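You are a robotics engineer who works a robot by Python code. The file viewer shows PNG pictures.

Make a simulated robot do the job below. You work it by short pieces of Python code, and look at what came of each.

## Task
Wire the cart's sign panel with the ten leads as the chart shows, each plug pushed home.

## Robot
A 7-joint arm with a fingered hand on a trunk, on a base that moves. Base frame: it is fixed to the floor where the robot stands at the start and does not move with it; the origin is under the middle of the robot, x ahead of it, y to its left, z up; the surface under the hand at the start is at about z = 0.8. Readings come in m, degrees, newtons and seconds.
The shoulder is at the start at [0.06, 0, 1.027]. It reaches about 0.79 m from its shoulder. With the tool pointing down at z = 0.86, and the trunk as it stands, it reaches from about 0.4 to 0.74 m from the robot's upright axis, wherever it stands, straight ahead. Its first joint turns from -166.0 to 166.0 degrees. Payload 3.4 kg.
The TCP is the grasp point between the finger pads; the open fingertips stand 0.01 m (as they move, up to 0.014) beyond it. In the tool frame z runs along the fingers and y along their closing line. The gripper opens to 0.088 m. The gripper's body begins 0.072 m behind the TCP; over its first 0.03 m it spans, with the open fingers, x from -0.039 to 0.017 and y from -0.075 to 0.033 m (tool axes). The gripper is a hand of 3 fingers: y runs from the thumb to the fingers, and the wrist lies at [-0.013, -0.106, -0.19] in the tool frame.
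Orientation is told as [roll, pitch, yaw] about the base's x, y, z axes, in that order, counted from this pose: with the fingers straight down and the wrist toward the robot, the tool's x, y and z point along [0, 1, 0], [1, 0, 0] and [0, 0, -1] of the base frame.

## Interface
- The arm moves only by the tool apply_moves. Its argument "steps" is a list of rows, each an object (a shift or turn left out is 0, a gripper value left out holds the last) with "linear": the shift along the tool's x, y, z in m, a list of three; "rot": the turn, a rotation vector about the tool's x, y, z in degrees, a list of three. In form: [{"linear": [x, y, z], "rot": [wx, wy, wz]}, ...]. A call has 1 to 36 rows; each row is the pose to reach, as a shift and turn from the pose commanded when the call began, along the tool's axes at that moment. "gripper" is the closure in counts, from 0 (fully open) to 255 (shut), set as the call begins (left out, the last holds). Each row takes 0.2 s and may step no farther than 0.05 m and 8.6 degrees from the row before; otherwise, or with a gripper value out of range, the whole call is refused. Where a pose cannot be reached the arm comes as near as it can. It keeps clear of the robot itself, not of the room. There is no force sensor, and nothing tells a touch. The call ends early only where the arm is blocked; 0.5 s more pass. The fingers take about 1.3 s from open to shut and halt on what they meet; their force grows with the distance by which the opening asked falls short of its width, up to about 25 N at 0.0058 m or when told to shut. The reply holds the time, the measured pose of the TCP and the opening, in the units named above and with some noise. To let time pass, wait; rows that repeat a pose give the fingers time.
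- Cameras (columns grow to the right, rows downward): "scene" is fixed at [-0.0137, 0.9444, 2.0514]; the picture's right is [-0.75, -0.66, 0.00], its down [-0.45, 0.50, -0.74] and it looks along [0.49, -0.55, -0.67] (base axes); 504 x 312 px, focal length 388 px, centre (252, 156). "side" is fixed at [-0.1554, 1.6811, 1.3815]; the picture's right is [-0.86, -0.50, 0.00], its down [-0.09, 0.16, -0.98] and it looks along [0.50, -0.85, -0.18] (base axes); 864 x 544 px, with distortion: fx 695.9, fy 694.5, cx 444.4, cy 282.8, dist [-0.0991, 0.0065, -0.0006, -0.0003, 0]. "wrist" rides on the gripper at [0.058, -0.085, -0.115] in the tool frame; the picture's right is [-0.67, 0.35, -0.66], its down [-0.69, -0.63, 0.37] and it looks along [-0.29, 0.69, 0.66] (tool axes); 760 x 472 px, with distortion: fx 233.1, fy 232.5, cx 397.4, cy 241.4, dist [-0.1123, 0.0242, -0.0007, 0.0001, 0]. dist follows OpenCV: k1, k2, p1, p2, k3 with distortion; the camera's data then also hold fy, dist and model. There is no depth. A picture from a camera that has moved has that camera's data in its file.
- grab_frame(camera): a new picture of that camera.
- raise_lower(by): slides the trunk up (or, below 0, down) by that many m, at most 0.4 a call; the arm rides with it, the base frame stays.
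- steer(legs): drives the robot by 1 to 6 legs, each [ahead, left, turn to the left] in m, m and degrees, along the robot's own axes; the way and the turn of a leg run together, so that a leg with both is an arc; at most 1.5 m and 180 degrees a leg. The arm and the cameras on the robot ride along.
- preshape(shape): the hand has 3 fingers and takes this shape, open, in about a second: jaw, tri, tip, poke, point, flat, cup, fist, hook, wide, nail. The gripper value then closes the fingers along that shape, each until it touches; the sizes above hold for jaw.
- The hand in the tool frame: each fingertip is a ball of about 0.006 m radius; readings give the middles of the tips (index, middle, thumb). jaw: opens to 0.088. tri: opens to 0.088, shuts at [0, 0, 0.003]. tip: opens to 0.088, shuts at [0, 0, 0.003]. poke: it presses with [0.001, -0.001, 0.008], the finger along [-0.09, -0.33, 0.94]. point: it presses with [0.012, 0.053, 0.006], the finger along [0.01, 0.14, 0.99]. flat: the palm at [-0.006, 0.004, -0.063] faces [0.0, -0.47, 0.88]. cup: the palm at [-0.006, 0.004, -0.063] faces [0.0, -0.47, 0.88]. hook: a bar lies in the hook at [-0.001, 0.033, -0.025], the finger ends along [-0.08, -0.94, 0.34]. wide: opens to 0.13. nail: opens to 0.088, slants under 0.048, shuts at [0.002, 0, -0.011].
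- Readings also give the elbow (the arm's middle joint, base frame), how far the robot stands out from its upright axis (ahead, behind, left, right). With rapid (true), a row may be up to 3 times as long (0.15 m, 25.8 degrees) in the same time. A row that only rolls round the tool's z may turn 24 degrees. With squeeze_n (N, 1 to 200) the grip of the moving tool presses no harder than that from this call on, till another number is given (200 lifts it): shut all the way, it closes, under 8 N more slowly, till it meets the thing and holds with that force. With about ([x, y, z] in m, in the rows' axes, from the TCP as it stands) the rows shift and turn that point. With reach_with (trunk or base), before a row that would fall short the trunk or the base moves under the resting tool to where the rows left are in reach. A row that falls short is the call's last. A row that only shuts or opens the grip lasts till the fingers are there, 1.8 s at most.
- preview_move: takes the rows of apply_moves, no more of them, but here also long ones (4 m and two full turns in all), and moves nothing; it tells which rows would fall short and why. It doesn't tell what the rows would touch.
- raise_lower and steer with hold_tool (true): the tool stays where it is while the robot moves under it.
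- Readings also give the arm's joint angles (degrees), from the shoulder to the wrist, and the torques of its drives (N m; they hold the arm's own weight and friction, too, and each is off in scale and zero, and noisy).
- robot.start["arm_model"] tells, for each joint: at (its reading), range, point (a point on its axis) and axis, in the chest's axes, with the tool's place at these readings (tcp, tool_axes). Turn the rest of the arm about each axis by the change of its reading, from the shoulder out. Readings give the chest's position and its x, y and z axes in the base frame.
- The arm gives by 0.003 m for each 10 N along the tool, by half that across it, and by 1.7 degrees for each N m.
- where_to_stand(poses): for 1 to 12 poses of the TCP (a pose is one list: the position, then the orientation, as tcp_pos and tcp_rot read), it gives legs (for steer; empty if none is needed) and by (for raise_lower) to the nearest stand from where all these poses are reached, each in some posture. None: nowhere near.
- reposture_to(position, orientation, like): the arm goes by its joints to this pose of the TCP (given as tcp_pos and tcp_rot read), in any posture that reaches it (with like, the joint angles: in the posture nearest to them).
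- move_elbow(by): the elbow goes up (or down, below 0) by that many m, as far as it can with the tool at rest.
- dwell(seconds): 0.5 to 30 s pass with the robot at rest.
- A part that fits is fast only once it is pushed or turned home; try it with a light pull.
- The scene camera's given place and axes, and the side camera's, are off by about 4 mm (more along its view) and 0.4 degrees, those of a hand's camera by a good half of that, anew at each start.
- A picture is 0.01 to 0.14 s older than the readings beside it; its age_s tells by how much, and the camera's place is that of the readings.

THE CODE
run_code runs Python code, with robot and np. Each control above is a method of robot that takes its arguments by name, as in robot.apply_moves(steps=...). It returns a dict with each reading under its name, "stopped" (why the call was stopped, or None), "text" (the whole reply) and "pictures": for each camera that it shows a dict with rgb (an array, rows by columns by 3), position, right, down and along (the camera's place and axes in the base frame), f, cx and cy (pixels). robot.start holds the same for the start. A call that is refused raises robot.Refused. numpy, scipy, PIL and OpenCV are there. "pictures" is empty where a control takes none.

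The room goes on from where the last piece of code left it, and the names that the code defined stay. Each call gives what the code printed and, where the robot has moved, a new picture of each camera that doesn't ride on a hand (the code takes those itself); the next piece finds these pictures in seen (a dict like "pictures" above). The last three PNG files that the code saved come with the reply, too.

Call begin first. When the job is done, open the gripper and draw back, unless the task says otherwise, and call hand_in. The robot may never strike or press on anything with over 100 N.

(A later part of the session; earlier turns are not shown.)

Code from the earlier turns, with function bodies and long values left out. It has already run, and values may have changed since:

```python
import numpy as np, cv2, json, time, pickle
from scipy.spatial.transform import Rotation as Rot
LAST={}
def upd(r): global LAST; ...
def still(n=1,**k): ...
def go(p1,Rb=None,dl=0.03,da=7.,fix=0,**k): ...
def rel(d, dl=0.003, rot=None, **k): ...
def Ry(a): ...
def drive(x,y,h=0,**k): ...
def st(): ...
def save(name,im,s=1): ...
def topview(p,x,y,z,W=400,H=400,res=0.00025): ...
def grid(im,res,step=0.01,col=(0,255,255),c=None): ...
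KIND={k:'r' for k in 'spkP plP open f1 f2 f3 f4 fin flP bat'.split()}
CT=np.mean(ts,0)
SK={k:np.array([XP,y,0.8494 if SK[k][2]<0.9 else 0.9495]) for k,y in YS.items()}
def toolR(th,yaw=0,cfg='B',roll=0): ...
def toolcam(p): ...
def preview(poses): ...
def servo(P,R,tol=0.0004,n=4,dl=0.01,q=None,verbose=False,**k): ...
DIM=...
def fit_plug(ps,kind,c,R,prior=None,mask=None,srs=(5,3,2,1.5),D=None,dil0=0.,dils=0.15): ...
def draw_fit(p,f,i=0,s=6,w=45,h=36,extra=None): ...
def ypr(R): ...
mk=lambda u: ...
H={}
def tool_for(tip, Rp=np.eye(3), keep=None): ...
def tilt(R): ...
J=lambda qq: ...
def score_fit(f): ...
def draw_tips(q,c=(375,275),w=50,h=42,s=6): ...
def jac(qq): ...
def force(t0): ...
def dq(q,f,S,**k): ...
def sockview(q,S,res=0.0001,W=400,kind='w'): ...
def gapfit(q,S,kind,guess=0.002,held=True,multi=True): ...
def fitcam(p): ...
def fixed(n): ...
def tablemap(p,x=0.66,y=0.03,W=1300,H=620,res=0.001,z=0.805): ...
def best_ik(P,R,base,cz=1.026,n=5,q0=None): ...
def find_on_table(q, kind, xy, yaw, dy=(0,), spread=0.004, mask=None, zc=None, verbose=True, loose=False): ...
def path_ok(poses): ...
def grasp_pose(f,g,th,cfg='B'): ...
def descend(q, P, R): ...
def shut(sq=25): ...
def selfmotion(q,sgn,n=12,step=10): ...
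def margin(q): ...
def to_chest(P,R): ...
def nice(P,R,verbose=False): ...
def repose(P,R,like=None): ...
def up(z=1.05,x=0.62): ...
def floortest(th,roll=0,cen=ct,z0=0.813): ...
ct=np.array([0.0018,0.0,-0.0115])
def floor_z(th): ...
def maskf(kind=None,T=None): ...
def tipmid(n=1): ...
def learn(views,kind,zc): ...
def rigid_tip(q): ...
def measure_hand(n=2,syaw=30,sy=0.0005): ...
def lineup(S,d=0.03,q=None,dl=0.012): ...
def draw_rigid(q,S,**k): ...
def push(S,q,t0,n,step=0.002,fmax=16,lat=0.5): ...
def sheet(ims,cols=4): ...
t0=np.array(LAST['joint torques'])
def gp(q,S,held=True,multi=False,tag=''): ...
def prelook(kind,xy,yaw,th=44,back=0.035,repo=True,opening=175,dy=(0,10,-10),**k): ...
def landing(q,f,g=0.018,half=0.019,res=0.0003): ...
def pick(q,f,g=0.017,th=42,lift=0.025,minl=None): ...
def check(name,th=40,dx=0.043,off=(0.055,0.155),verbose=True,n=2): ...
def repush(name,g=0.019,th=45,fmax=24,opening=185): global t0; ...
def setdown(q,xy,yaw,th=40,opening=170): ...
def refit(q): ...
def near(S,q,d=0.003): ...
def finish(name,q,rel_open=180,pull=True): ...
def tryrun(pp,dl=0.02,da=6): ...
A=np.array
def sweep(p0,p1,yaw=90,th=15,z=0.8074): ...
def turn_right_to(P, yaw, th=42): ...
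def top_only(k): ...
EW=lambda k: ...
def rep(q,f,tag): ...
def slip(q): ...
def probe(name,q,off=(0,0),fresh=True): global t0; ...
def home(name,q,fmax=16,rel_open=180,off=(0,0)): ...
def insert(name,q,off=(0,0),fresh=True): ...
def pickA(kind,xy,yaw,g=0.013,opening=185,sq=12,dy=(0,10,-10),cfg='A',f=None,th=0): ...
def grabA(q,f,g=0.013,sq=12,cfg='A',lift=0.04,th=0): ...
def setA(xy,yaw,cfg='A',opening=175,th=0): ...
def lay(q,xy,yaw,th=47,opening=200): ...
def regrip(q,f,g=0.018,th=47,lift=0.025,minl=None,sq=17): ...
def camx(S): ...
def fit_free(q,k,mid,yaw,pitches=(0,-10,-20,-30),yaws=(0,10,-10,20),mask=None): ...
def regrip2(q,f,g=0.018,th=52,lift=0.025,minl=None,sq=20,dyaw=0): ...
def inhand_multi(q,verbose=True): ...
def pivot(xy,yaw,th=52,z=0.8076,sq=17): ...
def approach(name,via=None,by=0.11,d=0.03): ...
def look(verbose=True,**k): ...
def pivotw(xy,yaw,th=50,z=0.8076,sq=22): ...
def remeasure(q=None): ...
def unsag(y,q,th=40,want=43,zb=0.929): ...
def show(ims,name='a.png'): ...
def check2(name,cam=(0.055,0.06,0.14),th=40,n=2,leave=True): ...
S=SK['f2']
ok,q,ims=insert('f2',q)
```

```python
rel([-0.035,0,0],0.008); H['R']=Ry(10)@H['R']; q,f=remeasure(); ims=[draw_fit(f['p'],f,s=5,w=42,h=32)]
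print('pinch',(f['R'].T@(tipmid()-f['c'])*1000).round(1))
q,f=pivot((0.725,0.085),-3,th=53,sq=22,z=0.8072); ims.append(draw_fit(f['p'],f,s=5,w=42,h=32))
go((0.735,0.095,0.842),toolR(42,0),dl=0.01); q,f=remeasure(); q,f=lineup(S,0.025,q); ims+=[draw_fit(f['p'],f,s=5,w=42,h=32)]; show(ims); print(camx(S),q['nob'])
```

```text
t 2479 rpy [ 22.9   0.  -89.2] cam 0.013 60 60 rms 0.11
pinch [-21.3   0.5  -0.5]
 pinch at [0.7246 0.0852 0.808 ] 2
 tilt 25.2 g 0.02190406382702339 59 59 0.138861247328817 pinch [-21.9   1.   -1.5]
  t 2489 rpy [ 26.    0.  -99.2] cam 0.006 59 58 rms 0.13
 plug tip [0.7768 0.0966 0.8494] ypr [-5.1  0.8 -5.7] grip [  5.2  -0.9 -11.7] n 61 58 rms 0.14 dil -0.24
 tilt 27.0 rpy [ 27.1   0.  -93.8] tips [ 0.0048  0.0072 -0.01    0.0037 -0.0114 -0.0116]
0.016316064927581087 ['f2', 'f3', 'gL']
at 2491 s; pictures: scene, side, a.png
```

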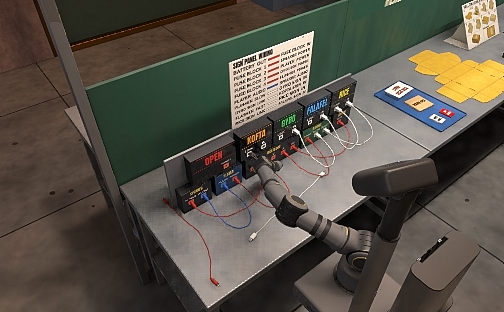

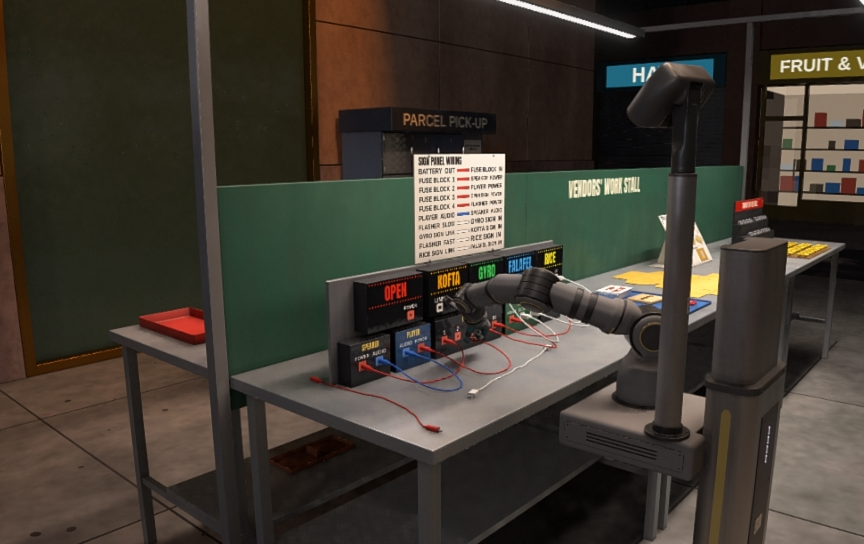

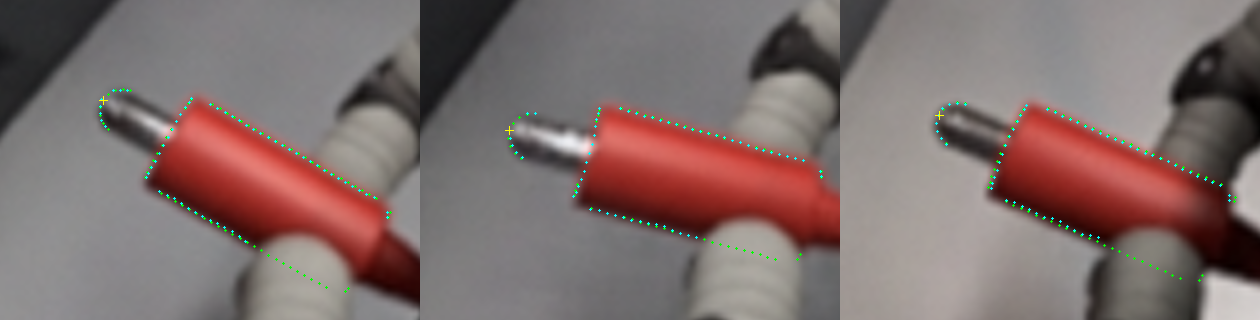

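```python
rel([-0.02,0,0.0],0.01); q=look(False)
q,ims=unsag(0.09,q,th=40,want=43)
rel([-0.02,0,-0.02],0.01); go((0.735,0.095,0.845),toolR(42,0),dl=0.012); q,f=remeasure(); q,f=lineup(S,0.022,q)
save('a.png',np.hstack(ims+[draw_fit(f['p'],f,s=4,w=45,h=35)])); print(camx(S),q['nob'],'pinch',(f['R'].T@(tipmid()-f['c'])*1000).round(1))
```

```text
in [0.3376 0.2752 0.6342] [-0.8  0.2  0.5] ['kL', 'kI', 'gL']
 raised 14.0 [-0.3  1.   1.2]
  t 2506 rpy [  34.1   -0.  -111.5] cam 0.004 62 57 rms 0.21
 plug tip [0.7799 0.0989 0.8483] ypr [ -0.3   2.1 -11.5] grip [  4.   -0.7 -10.2] n 61 57 rms 0.21 dil -0.28
 tilt 34.7 rpy [  36.6    0.  -111.1] tips [ 0.0065  0.0065 -0.0086  0.0002 -0.0107 -0.0113]
0.008575039575913768 ['f2', 'kI'] pinch [-21.    1.6  -0.3]
at 2508 s; pictures: scene, side, a.png
```

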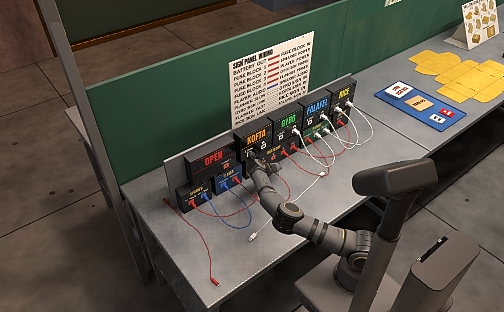

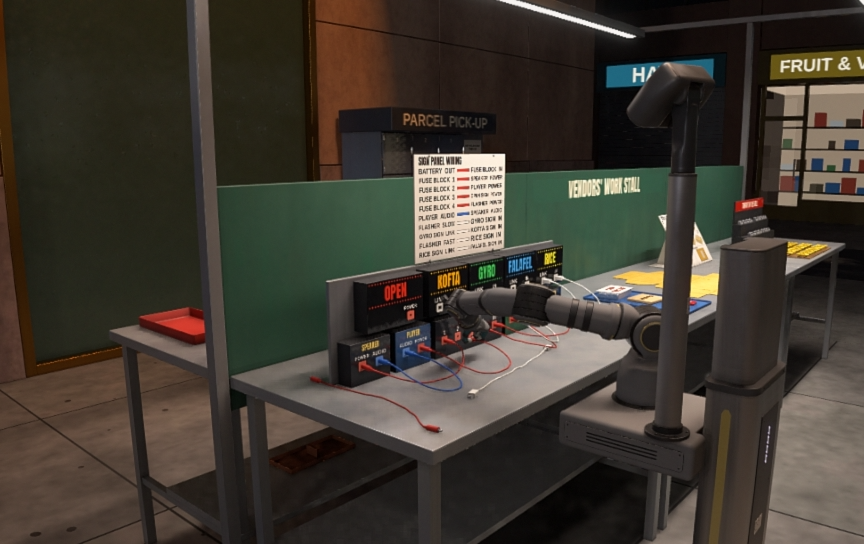

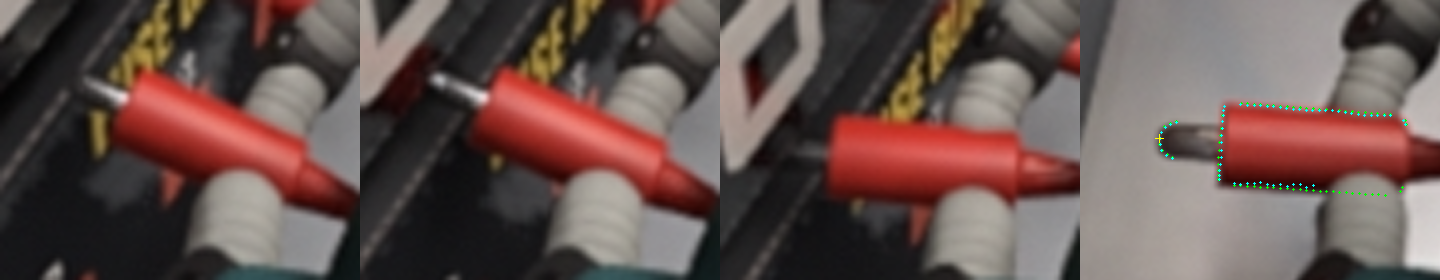

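```python
def refit(q):
    k=H['kind']; g=H['g']; tl=DIM[k]['tl']
    for it in range(2):
        c0=H['c']-H['R'][:,0]*g; R0_=H['R']
        def pr(c,R): return np.r_[((c-R[:,0]*g)-c0)/0.0006,Rot.from_matrix(R0_.T@R).as_rotvec(degrees=True)/1.5]
        f=fit_plug(toolcam(q),k,H['c'],H['R'],prior=pr,mask=maskf(k),dils=0.15,srs=(3,2,1.5))
        ta=H['c']+H['R'][:,0]*tl; d=f['c']+f['R'][:,0]*tl-ta; v=(ta-CT)/np.linalg.norm(ta-CT); ax=H['R'][:,0]; e=np.cross(v,ax); e/=np.linalg.norm(e); w=np.cross(ax,e)
        s_=d@e; a_=d@w; print(' refit: side %.2f, along sight %.2f'%(s_*1000,d@v*1000),f['inl'])
        if f['inl']<25 or abs(s_)>0.003 or abs(a_)>0.003: return
        m=e*s_+(w*a_*0.8 if abs(a_)>0.00045 else 0)
        H['R']=Rot.from_rotvec(np.cross(ax,m)/(g+tl)*0.8).as_matrix()@H['R']; H['c']=ta+m-H['R'][:,0]*tl
        if abs(a_)<0.0008: break
rel([-0.03,0,0.0],0.01)
ok=tryrun([(A((0.62,0.04,0.845)),toolR(38,-50)),(A((0.535,-0.035,0.83)),toolR(38,-80))],dl=0.015); q=look(False)
setdown(q,(0.53,-0.035),-80,th=38,opening=175); q=look(False); save('a.png',grid(topview(q,0.53,-0.04,0.803,500,400,0.0005),0.0005,0.02)); st()
```

```text
t 2520.7 tcpT [ 0.5304 -0.0383  0.8482] rpyT [  37.9   -0.  -170. ] w 0.0283 q [-35.8, 76.3, -78.1, 89.9, 23.7, 74.7, 144.8] base [0.111 0.202 0.35 ] chestz 0.9894
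at 2521 s; pictures: scene, side, a.png
```

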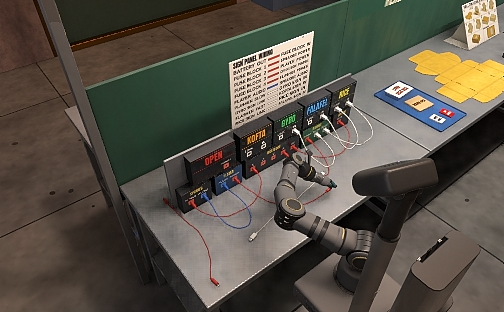

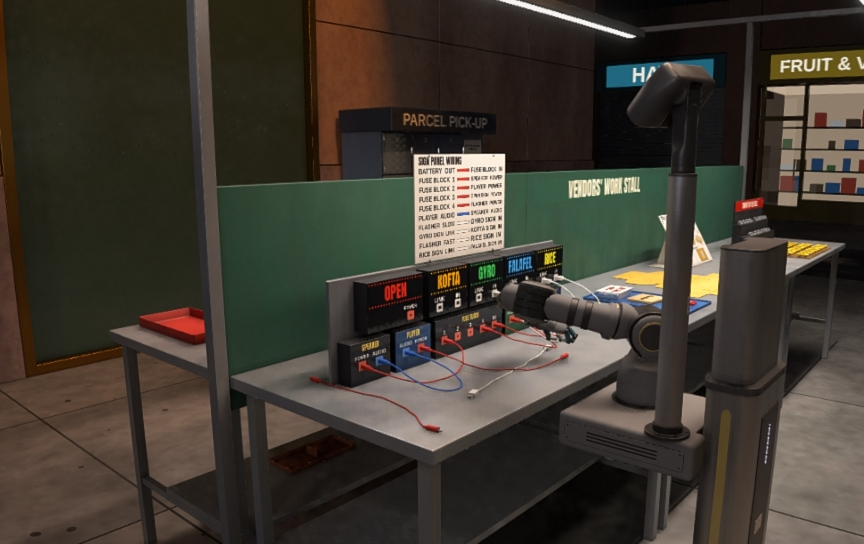

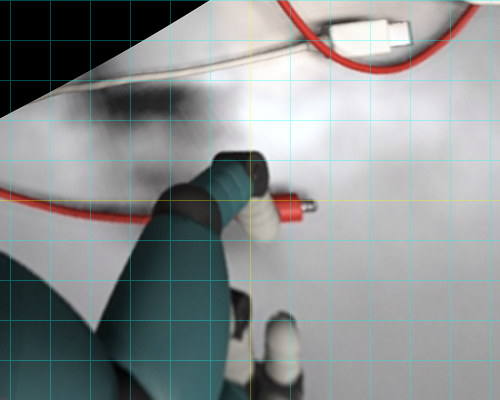

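```python
q,f=prelook('r',(0.525,-0.052),-85,th=44,opening=186,repo=False); ims0=[];ims=[]
if f['inl']>55:
    q,f,ims0=pick(q,f,g=0.017,th=44); print('tilt',tilt(tool_for(S)[1]))
    if f['inl']>40:
        q,ims=approach('f2',[(A((0.56,0.0,0.84)),toolR(44,-65)),(A((0.63,0.07,0.845)),toolR(44,-30)),(A((0.67,0.095,0.85)),toolR(42,-5))],by=0.10)
        for i in range(2):
            upd(robot.dwell(seconds=3)); q,f=remeasure()
show(ims0+ims)
```

```text
loc [] rms 0.00 dP [0. 0. 0.] dR [0. 0. 0.]
t 2522.3 tcpT [ 0.5451 -0.0521  0.8257] rpyT [  44.2    0.1 -175.2] w 0.0248 q [-30.4, 83.5, -76.8, 80.2, 25.1, 78.7, 155.0] base [0.111 0.202 0.35 ] chestz 0.9894
 on table: mid [ 0.5253 -0.0483  0.8052] ypr [-86.8   0.    0. ] n 67 64 rms 0.21
 at grasp, off by [-1.1  1.4  1.7] 0
 on table: mid [ 0.528  -0.049   0.8054] ypr [-88.8   0.4   0. ] n 61 61 rms 0.12
 plug tip [ 0.5263 -0.0731  0.8336] ypr [-88.8  -6.1  -0. ] grip [ 1.7 -1.6 -9.3] n 58 58 rms 0.12 dil -0.12
 width 0.0061 tips [  2.6   6.6 -10.6   1.5 -12.1 -11.7] pinch in plug frame [-17.8   1.1   1.7]
tilt 37.55916931682319
 cam clearance 0.030
 plug tip [0.7712 0.1007 0.8511] ypr [ 4.5 -3.8 -8.1] grip [ 1.7 -1.7 -8.1] n 56 56 rms 0.16 dil -0.10
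 tilt 29.5 rpy [ 29.6   0.  -94.1] tips [ 0.0044  0.0068 -0.0113  0.0021 -0.0115 -0.0116]
t 2549.6 tcpT [0.7461 0.0965 0.8408] rpyT [ 33.6  -0.1 -89. ] w 0.0056 q [-39.9, 60.1, -59.3, 87.4, 14.0, 24.6, 101.0] base [0.111 0.202 0.35 ] chestz 0.9902
 cam clearance 0.015
  t 2553 rpy [ 29.9   0.  -85.5] cam 0.030 55 55 rms 0.14
  t 2556 rpy [ 28.7   0.  -92.5] cam 0.016 56 55 rms 0.15
at 2556 s; pictures: scene, side, a.png
```

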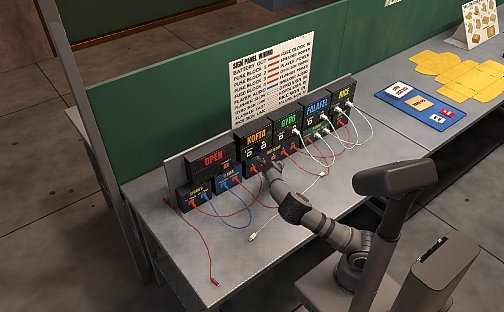

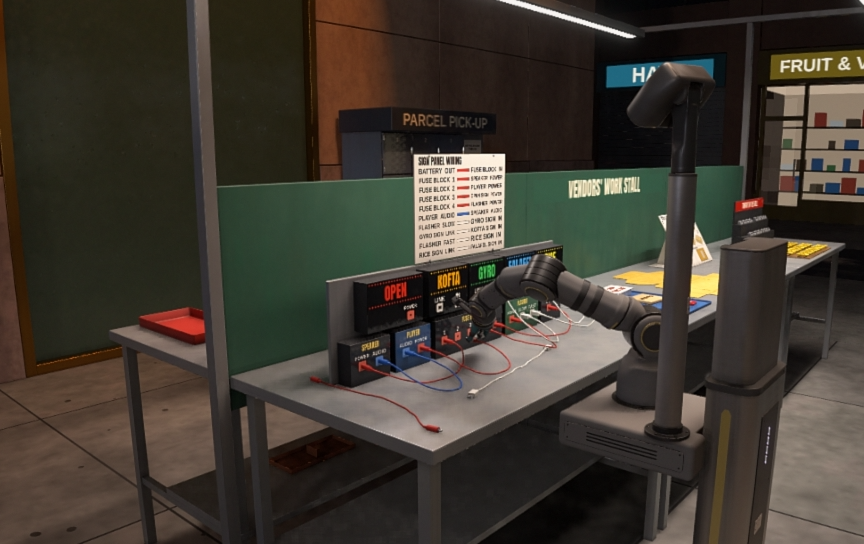

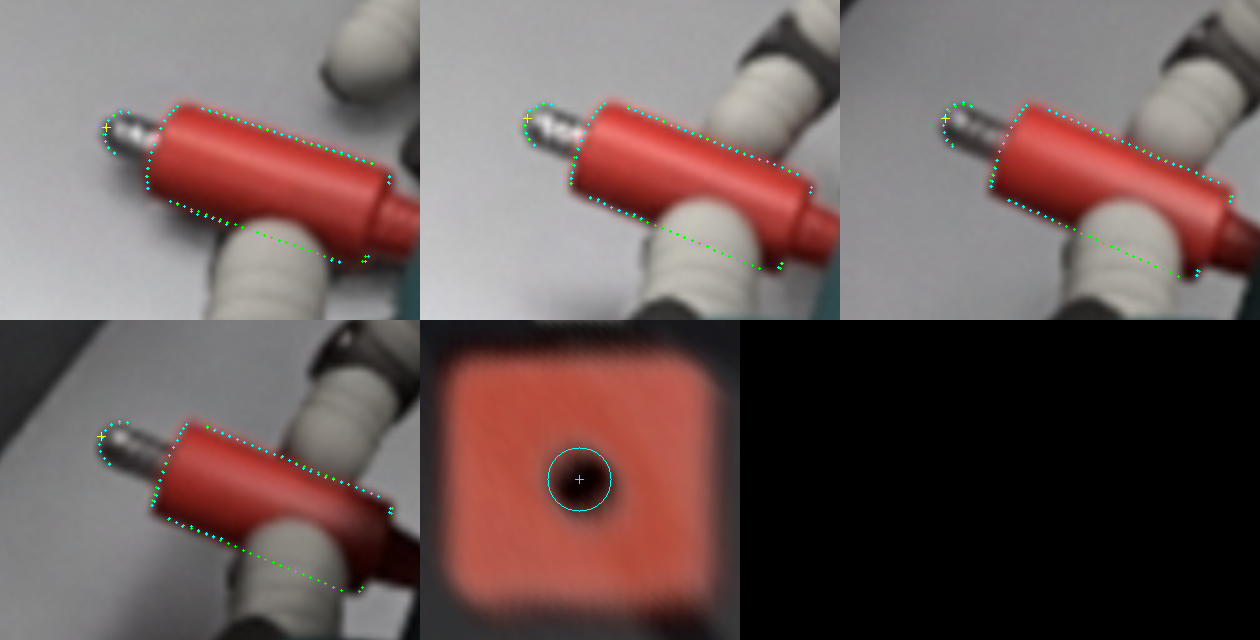

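```python
rel([-0.015,0,0],0.01)
q,f=pivot((0.725,0.085),-3,th=51,sq=20,z=0.807); ims=[draw_fit(f['p'],f,s=5,w=42,h=32)]
go((0.735,0.095,0.842),toolR(40,0),dl=0.01); q,f=remeasure(); q,f=lineup(S,0.022,q); ims+=[draw_fit(f['p'],f,s=5,w=42,h=32)]; show(ims); print(camx(S),q['nob'])
```

```text
pinch at [0.7247 0.0843 0.8103] 2
 tilt 56.7 g 0.025032780385234613 40 40 0.120665888914691 pinch [-25.   -1.5  12.5]
  t 2568 rpy [ 24.2   0.  -76.8] cam 0.015 9 9 rms 0.07
 plug tip [0.7797 0.099  0.85  ] ypr [-0.1  0.2 -0.3] grip [-7.9 -1.7 12.9] n 0 0 rms 9.00 dil 0.00
 tilt 23.6 rpy [ 24.2   0.  -76.8] tips [ 0.0041  0.0022 -0.0105  0.0019 -0.0066 -0.0117]
0.014597914738747941 ['f2', 'kL', 'kI', 'gL']
at 2571 s; pictures: scene, side, a.png
```

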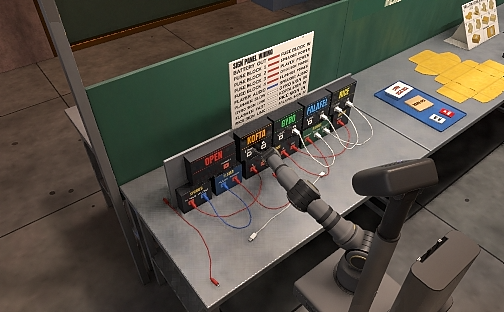

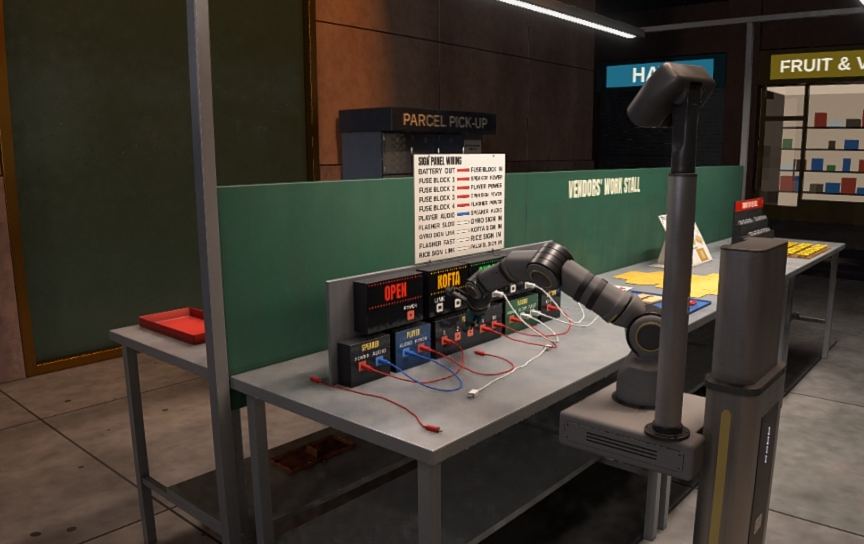

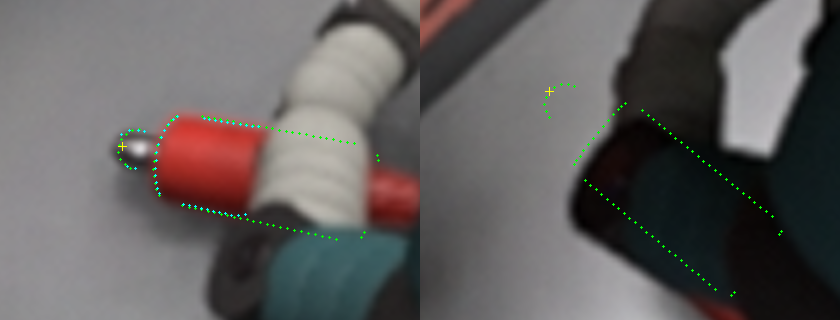

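```python
rel([-0.04,0,0.0],0.01); still(1,gripper=186)
q,f=prelook('r',(0.73,0.083),-10,th=43,opening=186,repo=False,dy=(0,15,-15,-30))
save('a.png',landing(q,f,0.019,0.015)); save('b.png',q['rgb'],1.3)
```

```text
loc ['f2', 'f3', 'kI', 'gL'] rms 0.08 dP [0.6 0.4 1.2] dR [0.22 0.41 0.02]
t 2575.8 tcpT [0.7345 0.1051 0.8245] rpyT [ 43.1  -0.3 -99.9] w 0.0239 q [-49.3, 71.9, -67.4, 90.7, 19.3, 24.9, 120.0] base [0.111 0.202 0.35 ] chestz 0.9899
 on table: mid [0.7339 0.0801 0.8056] ypr [-1.8  1.  -0.2] n 73 70 rms 0.19
at 2576 s; pictures: scene, side, a.png, b.png
```

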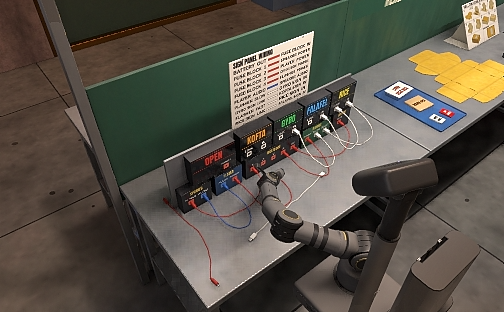

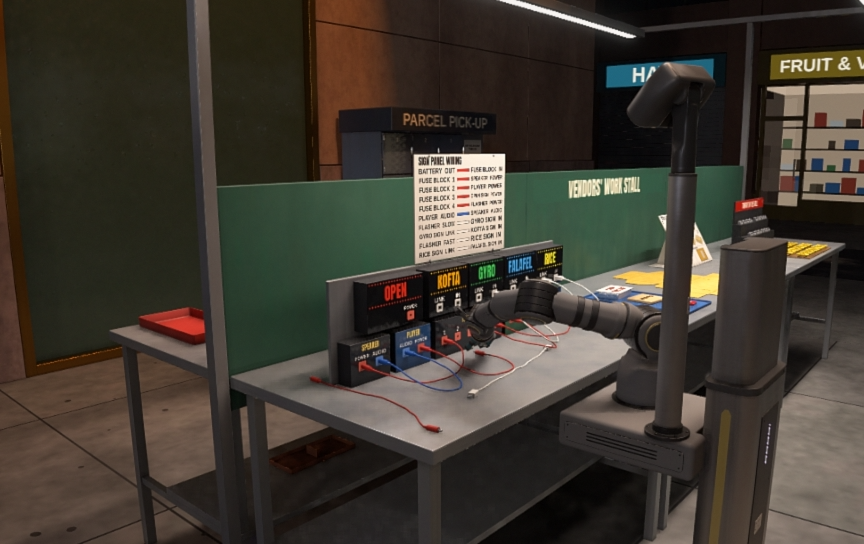

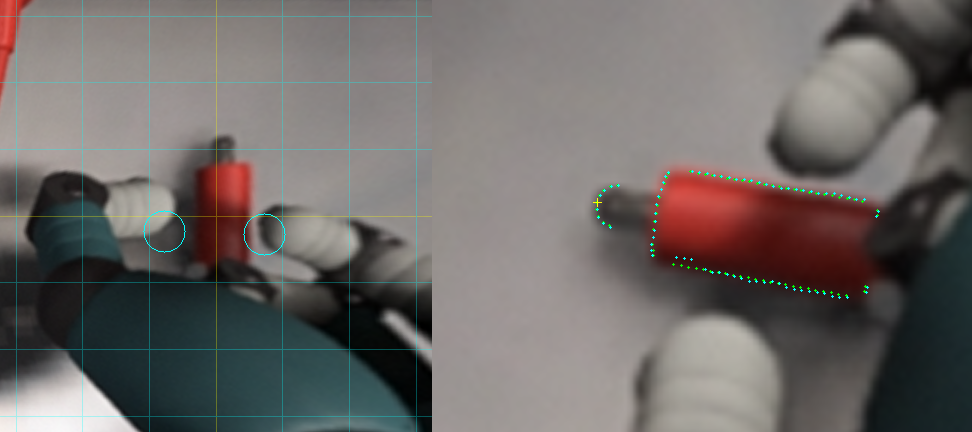

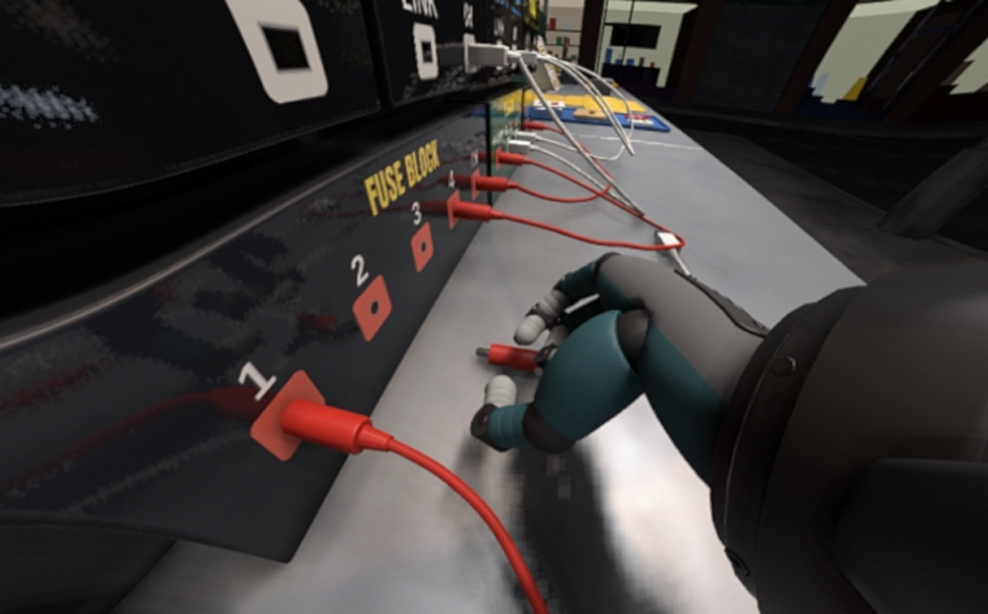

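```python
q,f,ims=pick(q,f,g=0.0205,th=44); print('tilt',tilt(tool_for(S)[1]))
if f['inl']>40 and LAST['gripper_width']>0.003:
    q,f=lineup(S,0.03,q); q,f=lineup(S,0.022,q); ims+=[draw_fit(f['p'],f,s=5,w=42,h=32)]; print(camx(S),q['nob'])
show(ims)
```

```text
at grasp, off by [ 0.5 -0.2  0.4] 2
 on table: mid [0.7372 0.0812 0.8053] ypr [-5.7 -3.1 -0.2] n 72 63 rms 0.28
 plug tip [0.7582 0.0834 0.8378] ypr [ 0.6 -8.2 -0.8] grip [  3.5  -2.6 -11.9] n 60 60 rms 0.13 dil -0.07
 width 0.0069 tips [  3.3   7.3 -10.7   2.4 -12.9 -12.7] pinch in plug frame [-20.9   0.2  -0.6]
tilt 36.07740100016359
 plug tip [0.7721 0.0977 0.8477] ypr [-2.5  0.2 -0.3] grip [  3.5  -2.4 -11.7] n 61 61 rms 0.10 dil -0.08
 tilt 35.5 rpy [ 35.5   0.  -90.6] tips [ 0.0033  0.0073 -0.0107  0.0027 -0.0133 -0.0121]
 plug tip [0.7787 0.0998 0.8496] ypr [ 0.6 -0.7 -0.4] grip [  3.5  -2.5 -11.9] n 60 60 rms 0.12 dil -0.10
 tilt 34.7 rpy [ 34.7   0.  -91. ] tips [ 0.0033  0.0073 -0.0107  0.0027 -0.0133 -0.0121]
0.03363244265354026 ['f2', 'f3', 'kI', 'gL']
at 2593 s; pictures: scene, side, a.png
```

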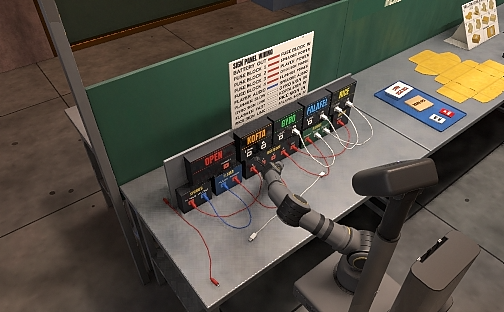

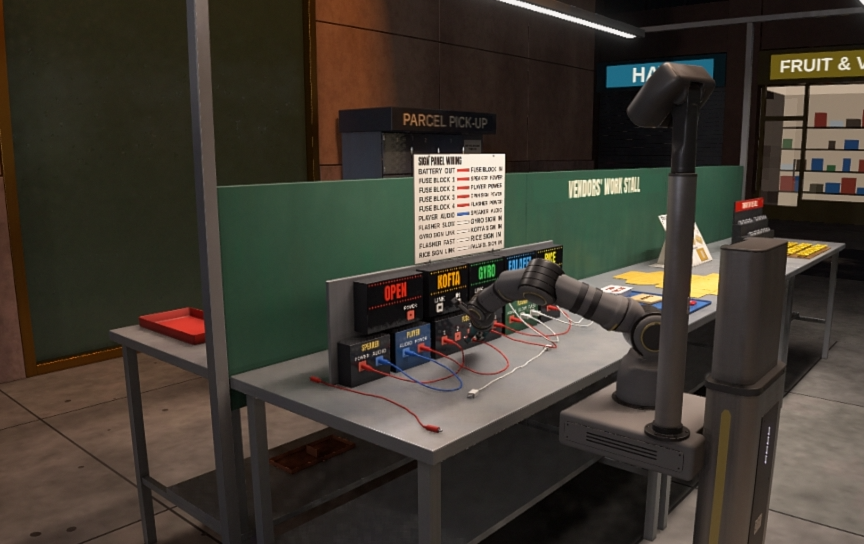

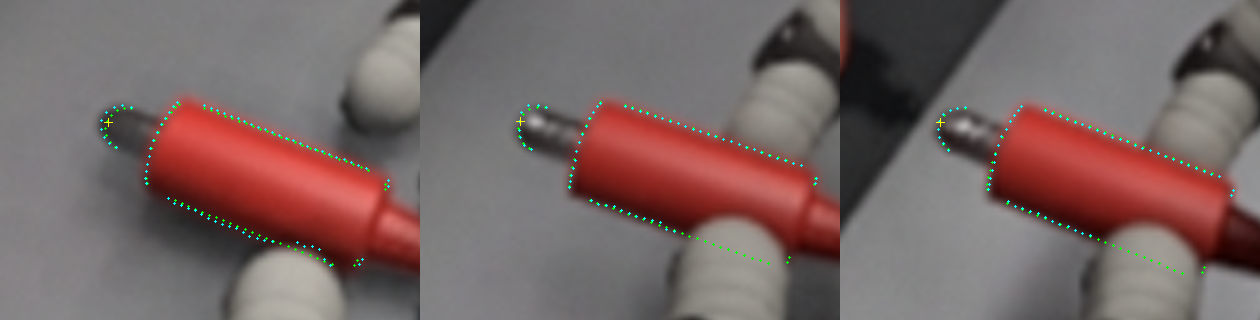

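```python
ok,q,ims=insert('f2',q,off=(0,-0.0005)); st(); show(ims)
```

```text
refit: side 0.04, along sight 0.36 51
 near [-3.3  0.2 -0.2] ['f2', 'f3', 'kI', 'gL']
 probe (-1.0 -0.1 -0.1):0 (-0.2 -0.1 0.6):1 (0.9 -0.1 0.2):2 (2.0 0.7 -0.1):2 (2.4 0.7 -0.5):3 (4.1 0.4 0.2):4 | slip [-1.  -0.5  0.1] [ 0.  -2.1 -0.3] 48 ['kI', 'gL']
 depth:force 5.1:6 6.8:8 7.3:11 8.5:13 9.8:13 9.3:15 12.5:17 lat [-2.8  0. ] [16.9  1.2 -0.1]
 gap 4.62 [ 3.8 -0.6  0. ] 47 46
NOT HOME
t 2612.7 tcpT [0.7846 0.0947 0.8369] rpyT [ 34.9  -0.3 -91.2] w 0.0057 q [-33.4, 67.9, -59.0, 72.0, 15.3, 31.7, 105.5] base [0.11  0.202 0.35 ] chestz 0.9896
at 2613 s; pictures: scene, side, a.png
```

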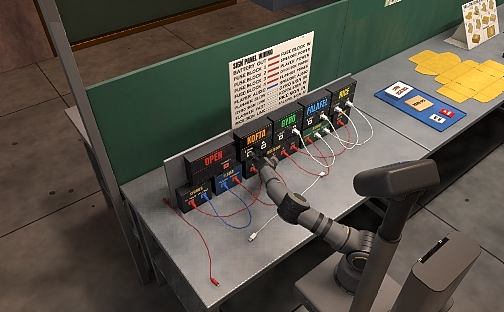

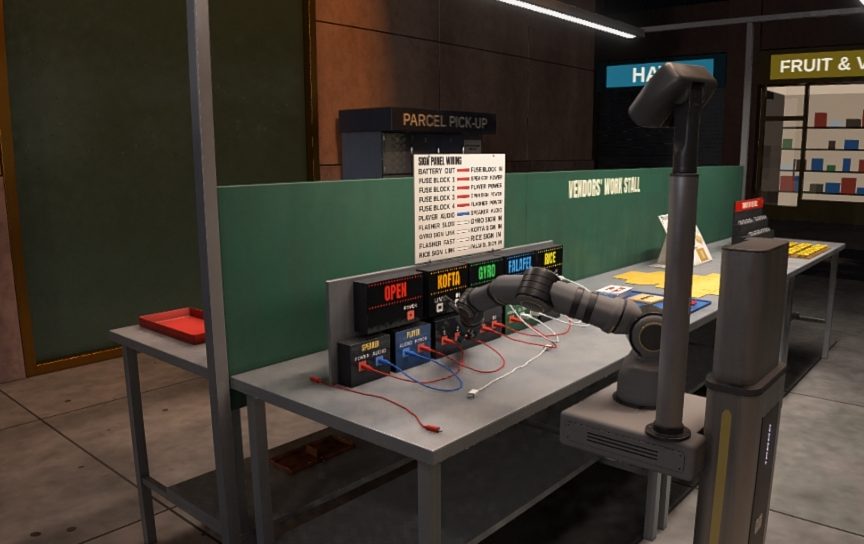

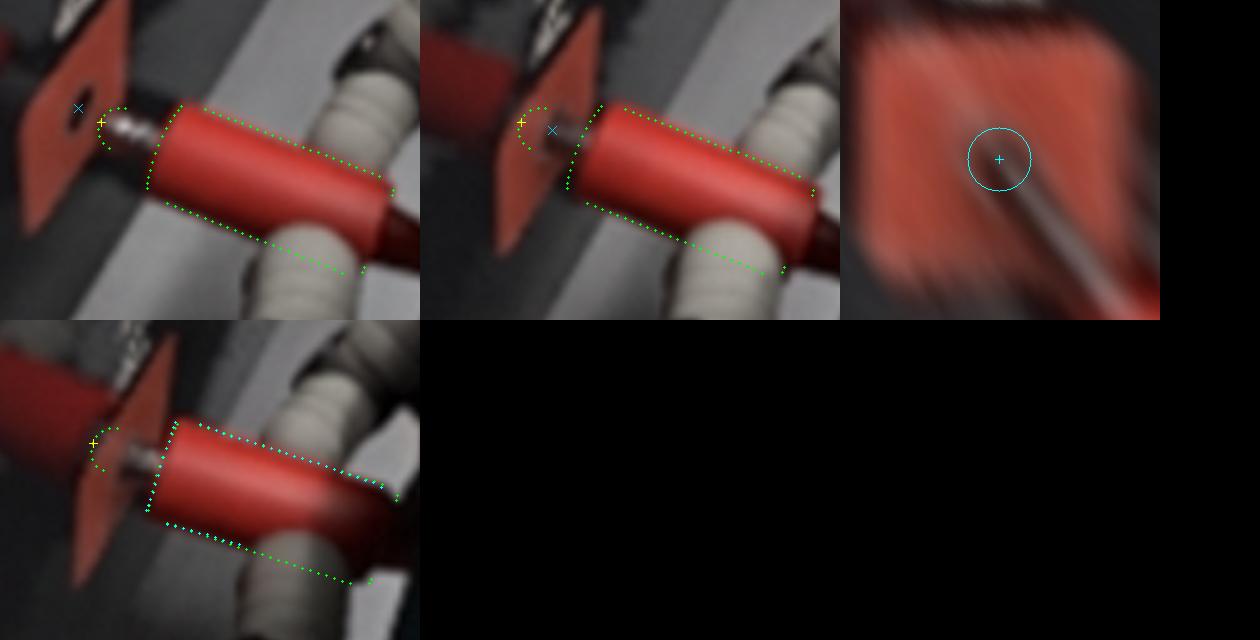

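```python
rel([-0.001,0.0028,0.0005],0.001); ims=[]
for i in range(8):
    q=look(False); F=force(t0); f=gapfit(q,S,'r',0.002); d=rigid_tip(q)-S
    print(i,'F',F.round(1),'rigid',(d*1000).round(1),'gap %.2f'%(f['gap']*1000),ypr(f['R']),f['n'],f['inl']); ims.append(draw_fit(q,f,s=5,w=42,h=32))
    if F[0]>24 or (f['gap']<0.001 and F[0]>14 and i>0): break
    rel([0.0015,np.clip(-d[1]*0.5,-0.0007,0.0007),0],0.001)
show(ims[-6:])
```

```text
0 F [13.3  5.7  1.6] rigid [12.1 -1.1  0.5] gap 4.58 [ 2.6 -1.   0. ] 48 45
1 F [16.7  5.2  0.1] rigid [12.7 -0.8  0.2] gap 4.59 [ 2.3 -0.9  0. ] 47 46
2 F [10.3  5.8  2.4] rigid [17.1  0.4 -0.7] gap 1.63 [ 1.4 -0.9 -0. ] 44 44
3 F [11.2  3.6  2.2] rigid [17.5  0.6 -1.5] gap 1.24 [-0.1 -0.  -0. ] 36 35
4 F [13.5  2.1  2.2] rigid [18.1  0.3 -1.6] gap 1.33 [ 0.5 -0.2 -0. ] 38 35
5 F [17.5  1.6  2.8] rigid [18.6 -0.3 -2.1] gap 1.11 [ 0.  0. -0.] 34 32
6 F [19.9  2.1  2.7] rigid [18.9 -0.5 -2. ] gap 1.18 [0.7 0.3 0. ] 33 31
7 F [21.3  2.9  2.9] rigid [19.1 -0.6 -0.5] gap 1.00 [1.  0.8 0. ] 32 29
at 2622 s; pictures: scene, side, a.png
```

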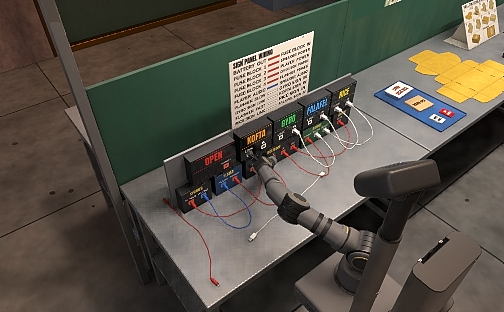

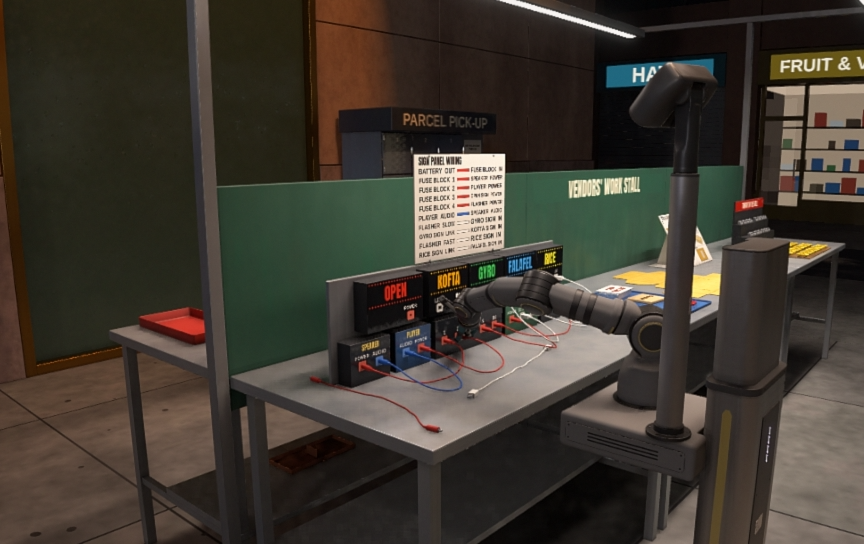

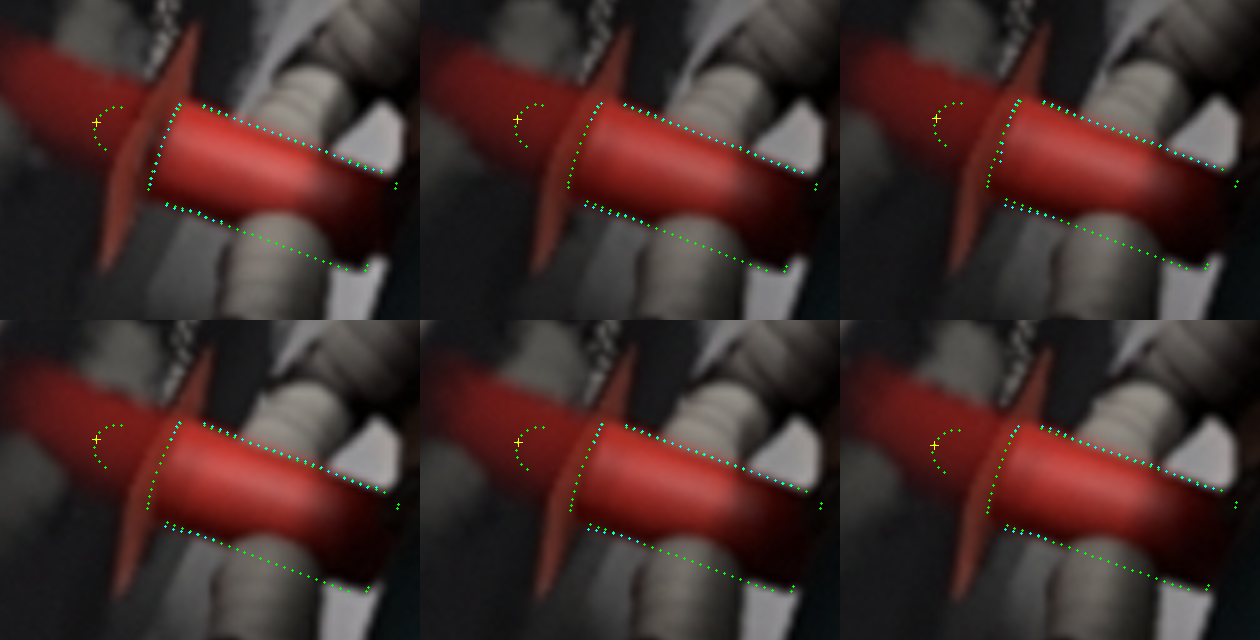

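```python
rel([-0.002,0,0],0.001); q,im=finish('f2',q,180); i2=check('f2'); i3=check('f1'); show([im,i2[:320],i3[:320]])
```

```text
pull [-4.3  4.2  1.3] gap 0.86 32; push [16.   2.5  2.1] gap -0.35 30; released: gap 1.51 [ 1.1 -2.6  0. ] 47 42 1
f2 gap [1.5, 1.49] [ 3.2 -3.6 -0.1] 63 61 ['f3', 'kI', 'gL']
f1 gap [0.82, 0.75] [-0.7 -2.8  0. ] 62 57 ['kL', 'kI', 'gL']
at 2654 s; pictures: scene, side, a.png
```

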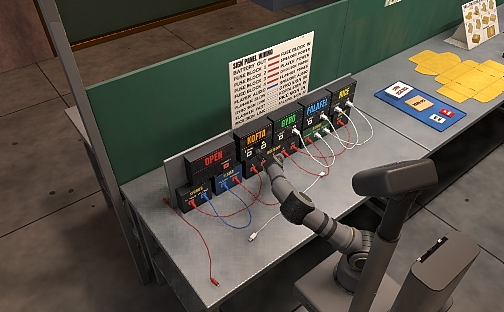

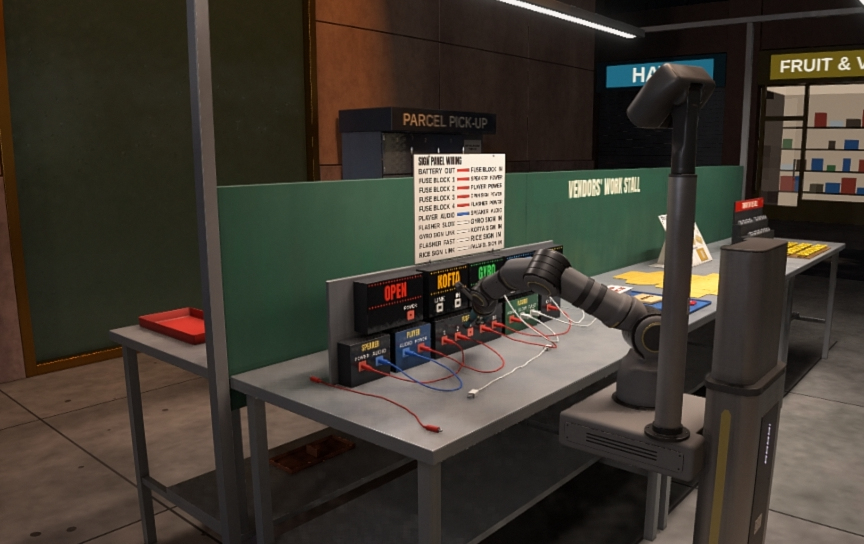

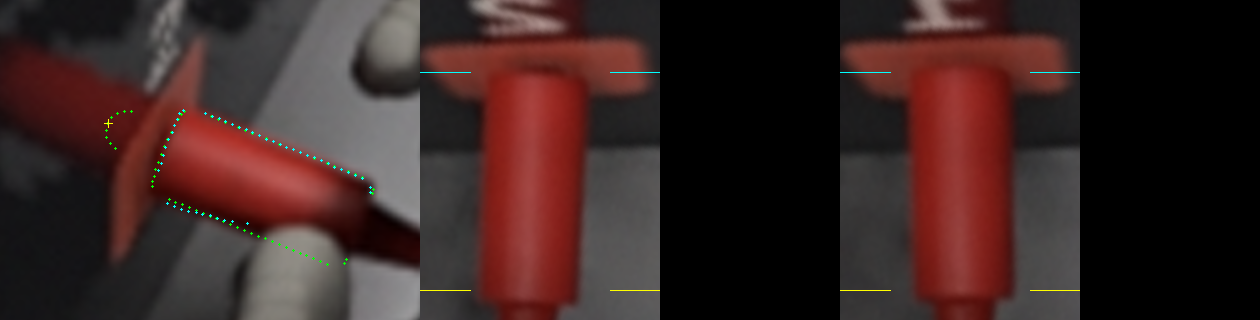

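```python
def seat(name,g=0.021,th=45,fmax=16,opening=None,frel=9):
    global t0
    S=SK[name]; k=KIND[name]; R=toolR(th,0); P=S-[g,0,0.0005]-R@ct; opening=opening or (165 if k=='w' else 182)
    go(P+[-0.03,0,0.04],R,gripper=opening); q=look(False); q=servo(P+[-0.002,0,0.014],R,q=q,n=1); q=servo(P,R,q=q,n=3,tol=0.0007,dl=0.004)
    def gp(tag,multi=True):
        q=look(False); f=gapfit(q,S,k,0.0005,multi=multi); print('  %s gap %.2f'%(tag,f['gap']*1000),ypr(f['R']),f['inl'],q['nob']); return q,f
    q,f=gp('before'); ims=[draw_fit(q,f,s=5,w=42,h=32)]
    H.clear(); H.update(kind=k,g=g)
    still(1,gripper=255,squeeze_n=8); still(3,gripper=255,squeeze_n=22)
    rel([0.0005,0,0]); q=look(False); t0=np.array(LAST['joint torques'])
    for i in range(8):
        rel([0.002,0,0],0.001); still(1); F=force(t0)
        if F[0]>fmax: break
    q,f=gp('pushed %s'%F.round(1),False); ims.append(draw_fit(q,f,s=5,w=42,h=32))
    for i in range(5):
        if force(t0)[0]<frel+2: break
        rel([-0.0012,0,0],0.001); still(1)
    print('  let go at',force(t0).round(1)); still(1,gripper=opening); q,f=gp('open'); ims.append(draw_fit(q,f,s=5,w=42,h=32))
    rel([-0.004,0,0.018],0.004); q,f=gp('lifted'); rel([-0.035,0,0.04],0.012)
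    return ims
ims=seat('f2'); ims.append(check('f2')[:320]); show(ims)
```

```text
before gap 1.61 [-1.  -7.8  0.3] 52 ['f3', 'kI', 'gL']
  pushed [14.9 -2.3  0.8] gap 0.73 [-0.8 -1.   0. ] 37 ['f3', 'kI', 'gL']
  let go at [11.  -1.6  2.3]
  open gap 2.61 [-0.4 -2.  -0. ] 21 ['kI', 'gL']
  lifted gap 1.72 [-3.  -3.3  0.1] 34 ['kI', 'gL']
f2 gap [2.01, 2.03] [-0.  -3.5  0. ] 65 65 ['f3', 'kI', 'gL']
at 2686 s; pictures: scene, side, a.png
```

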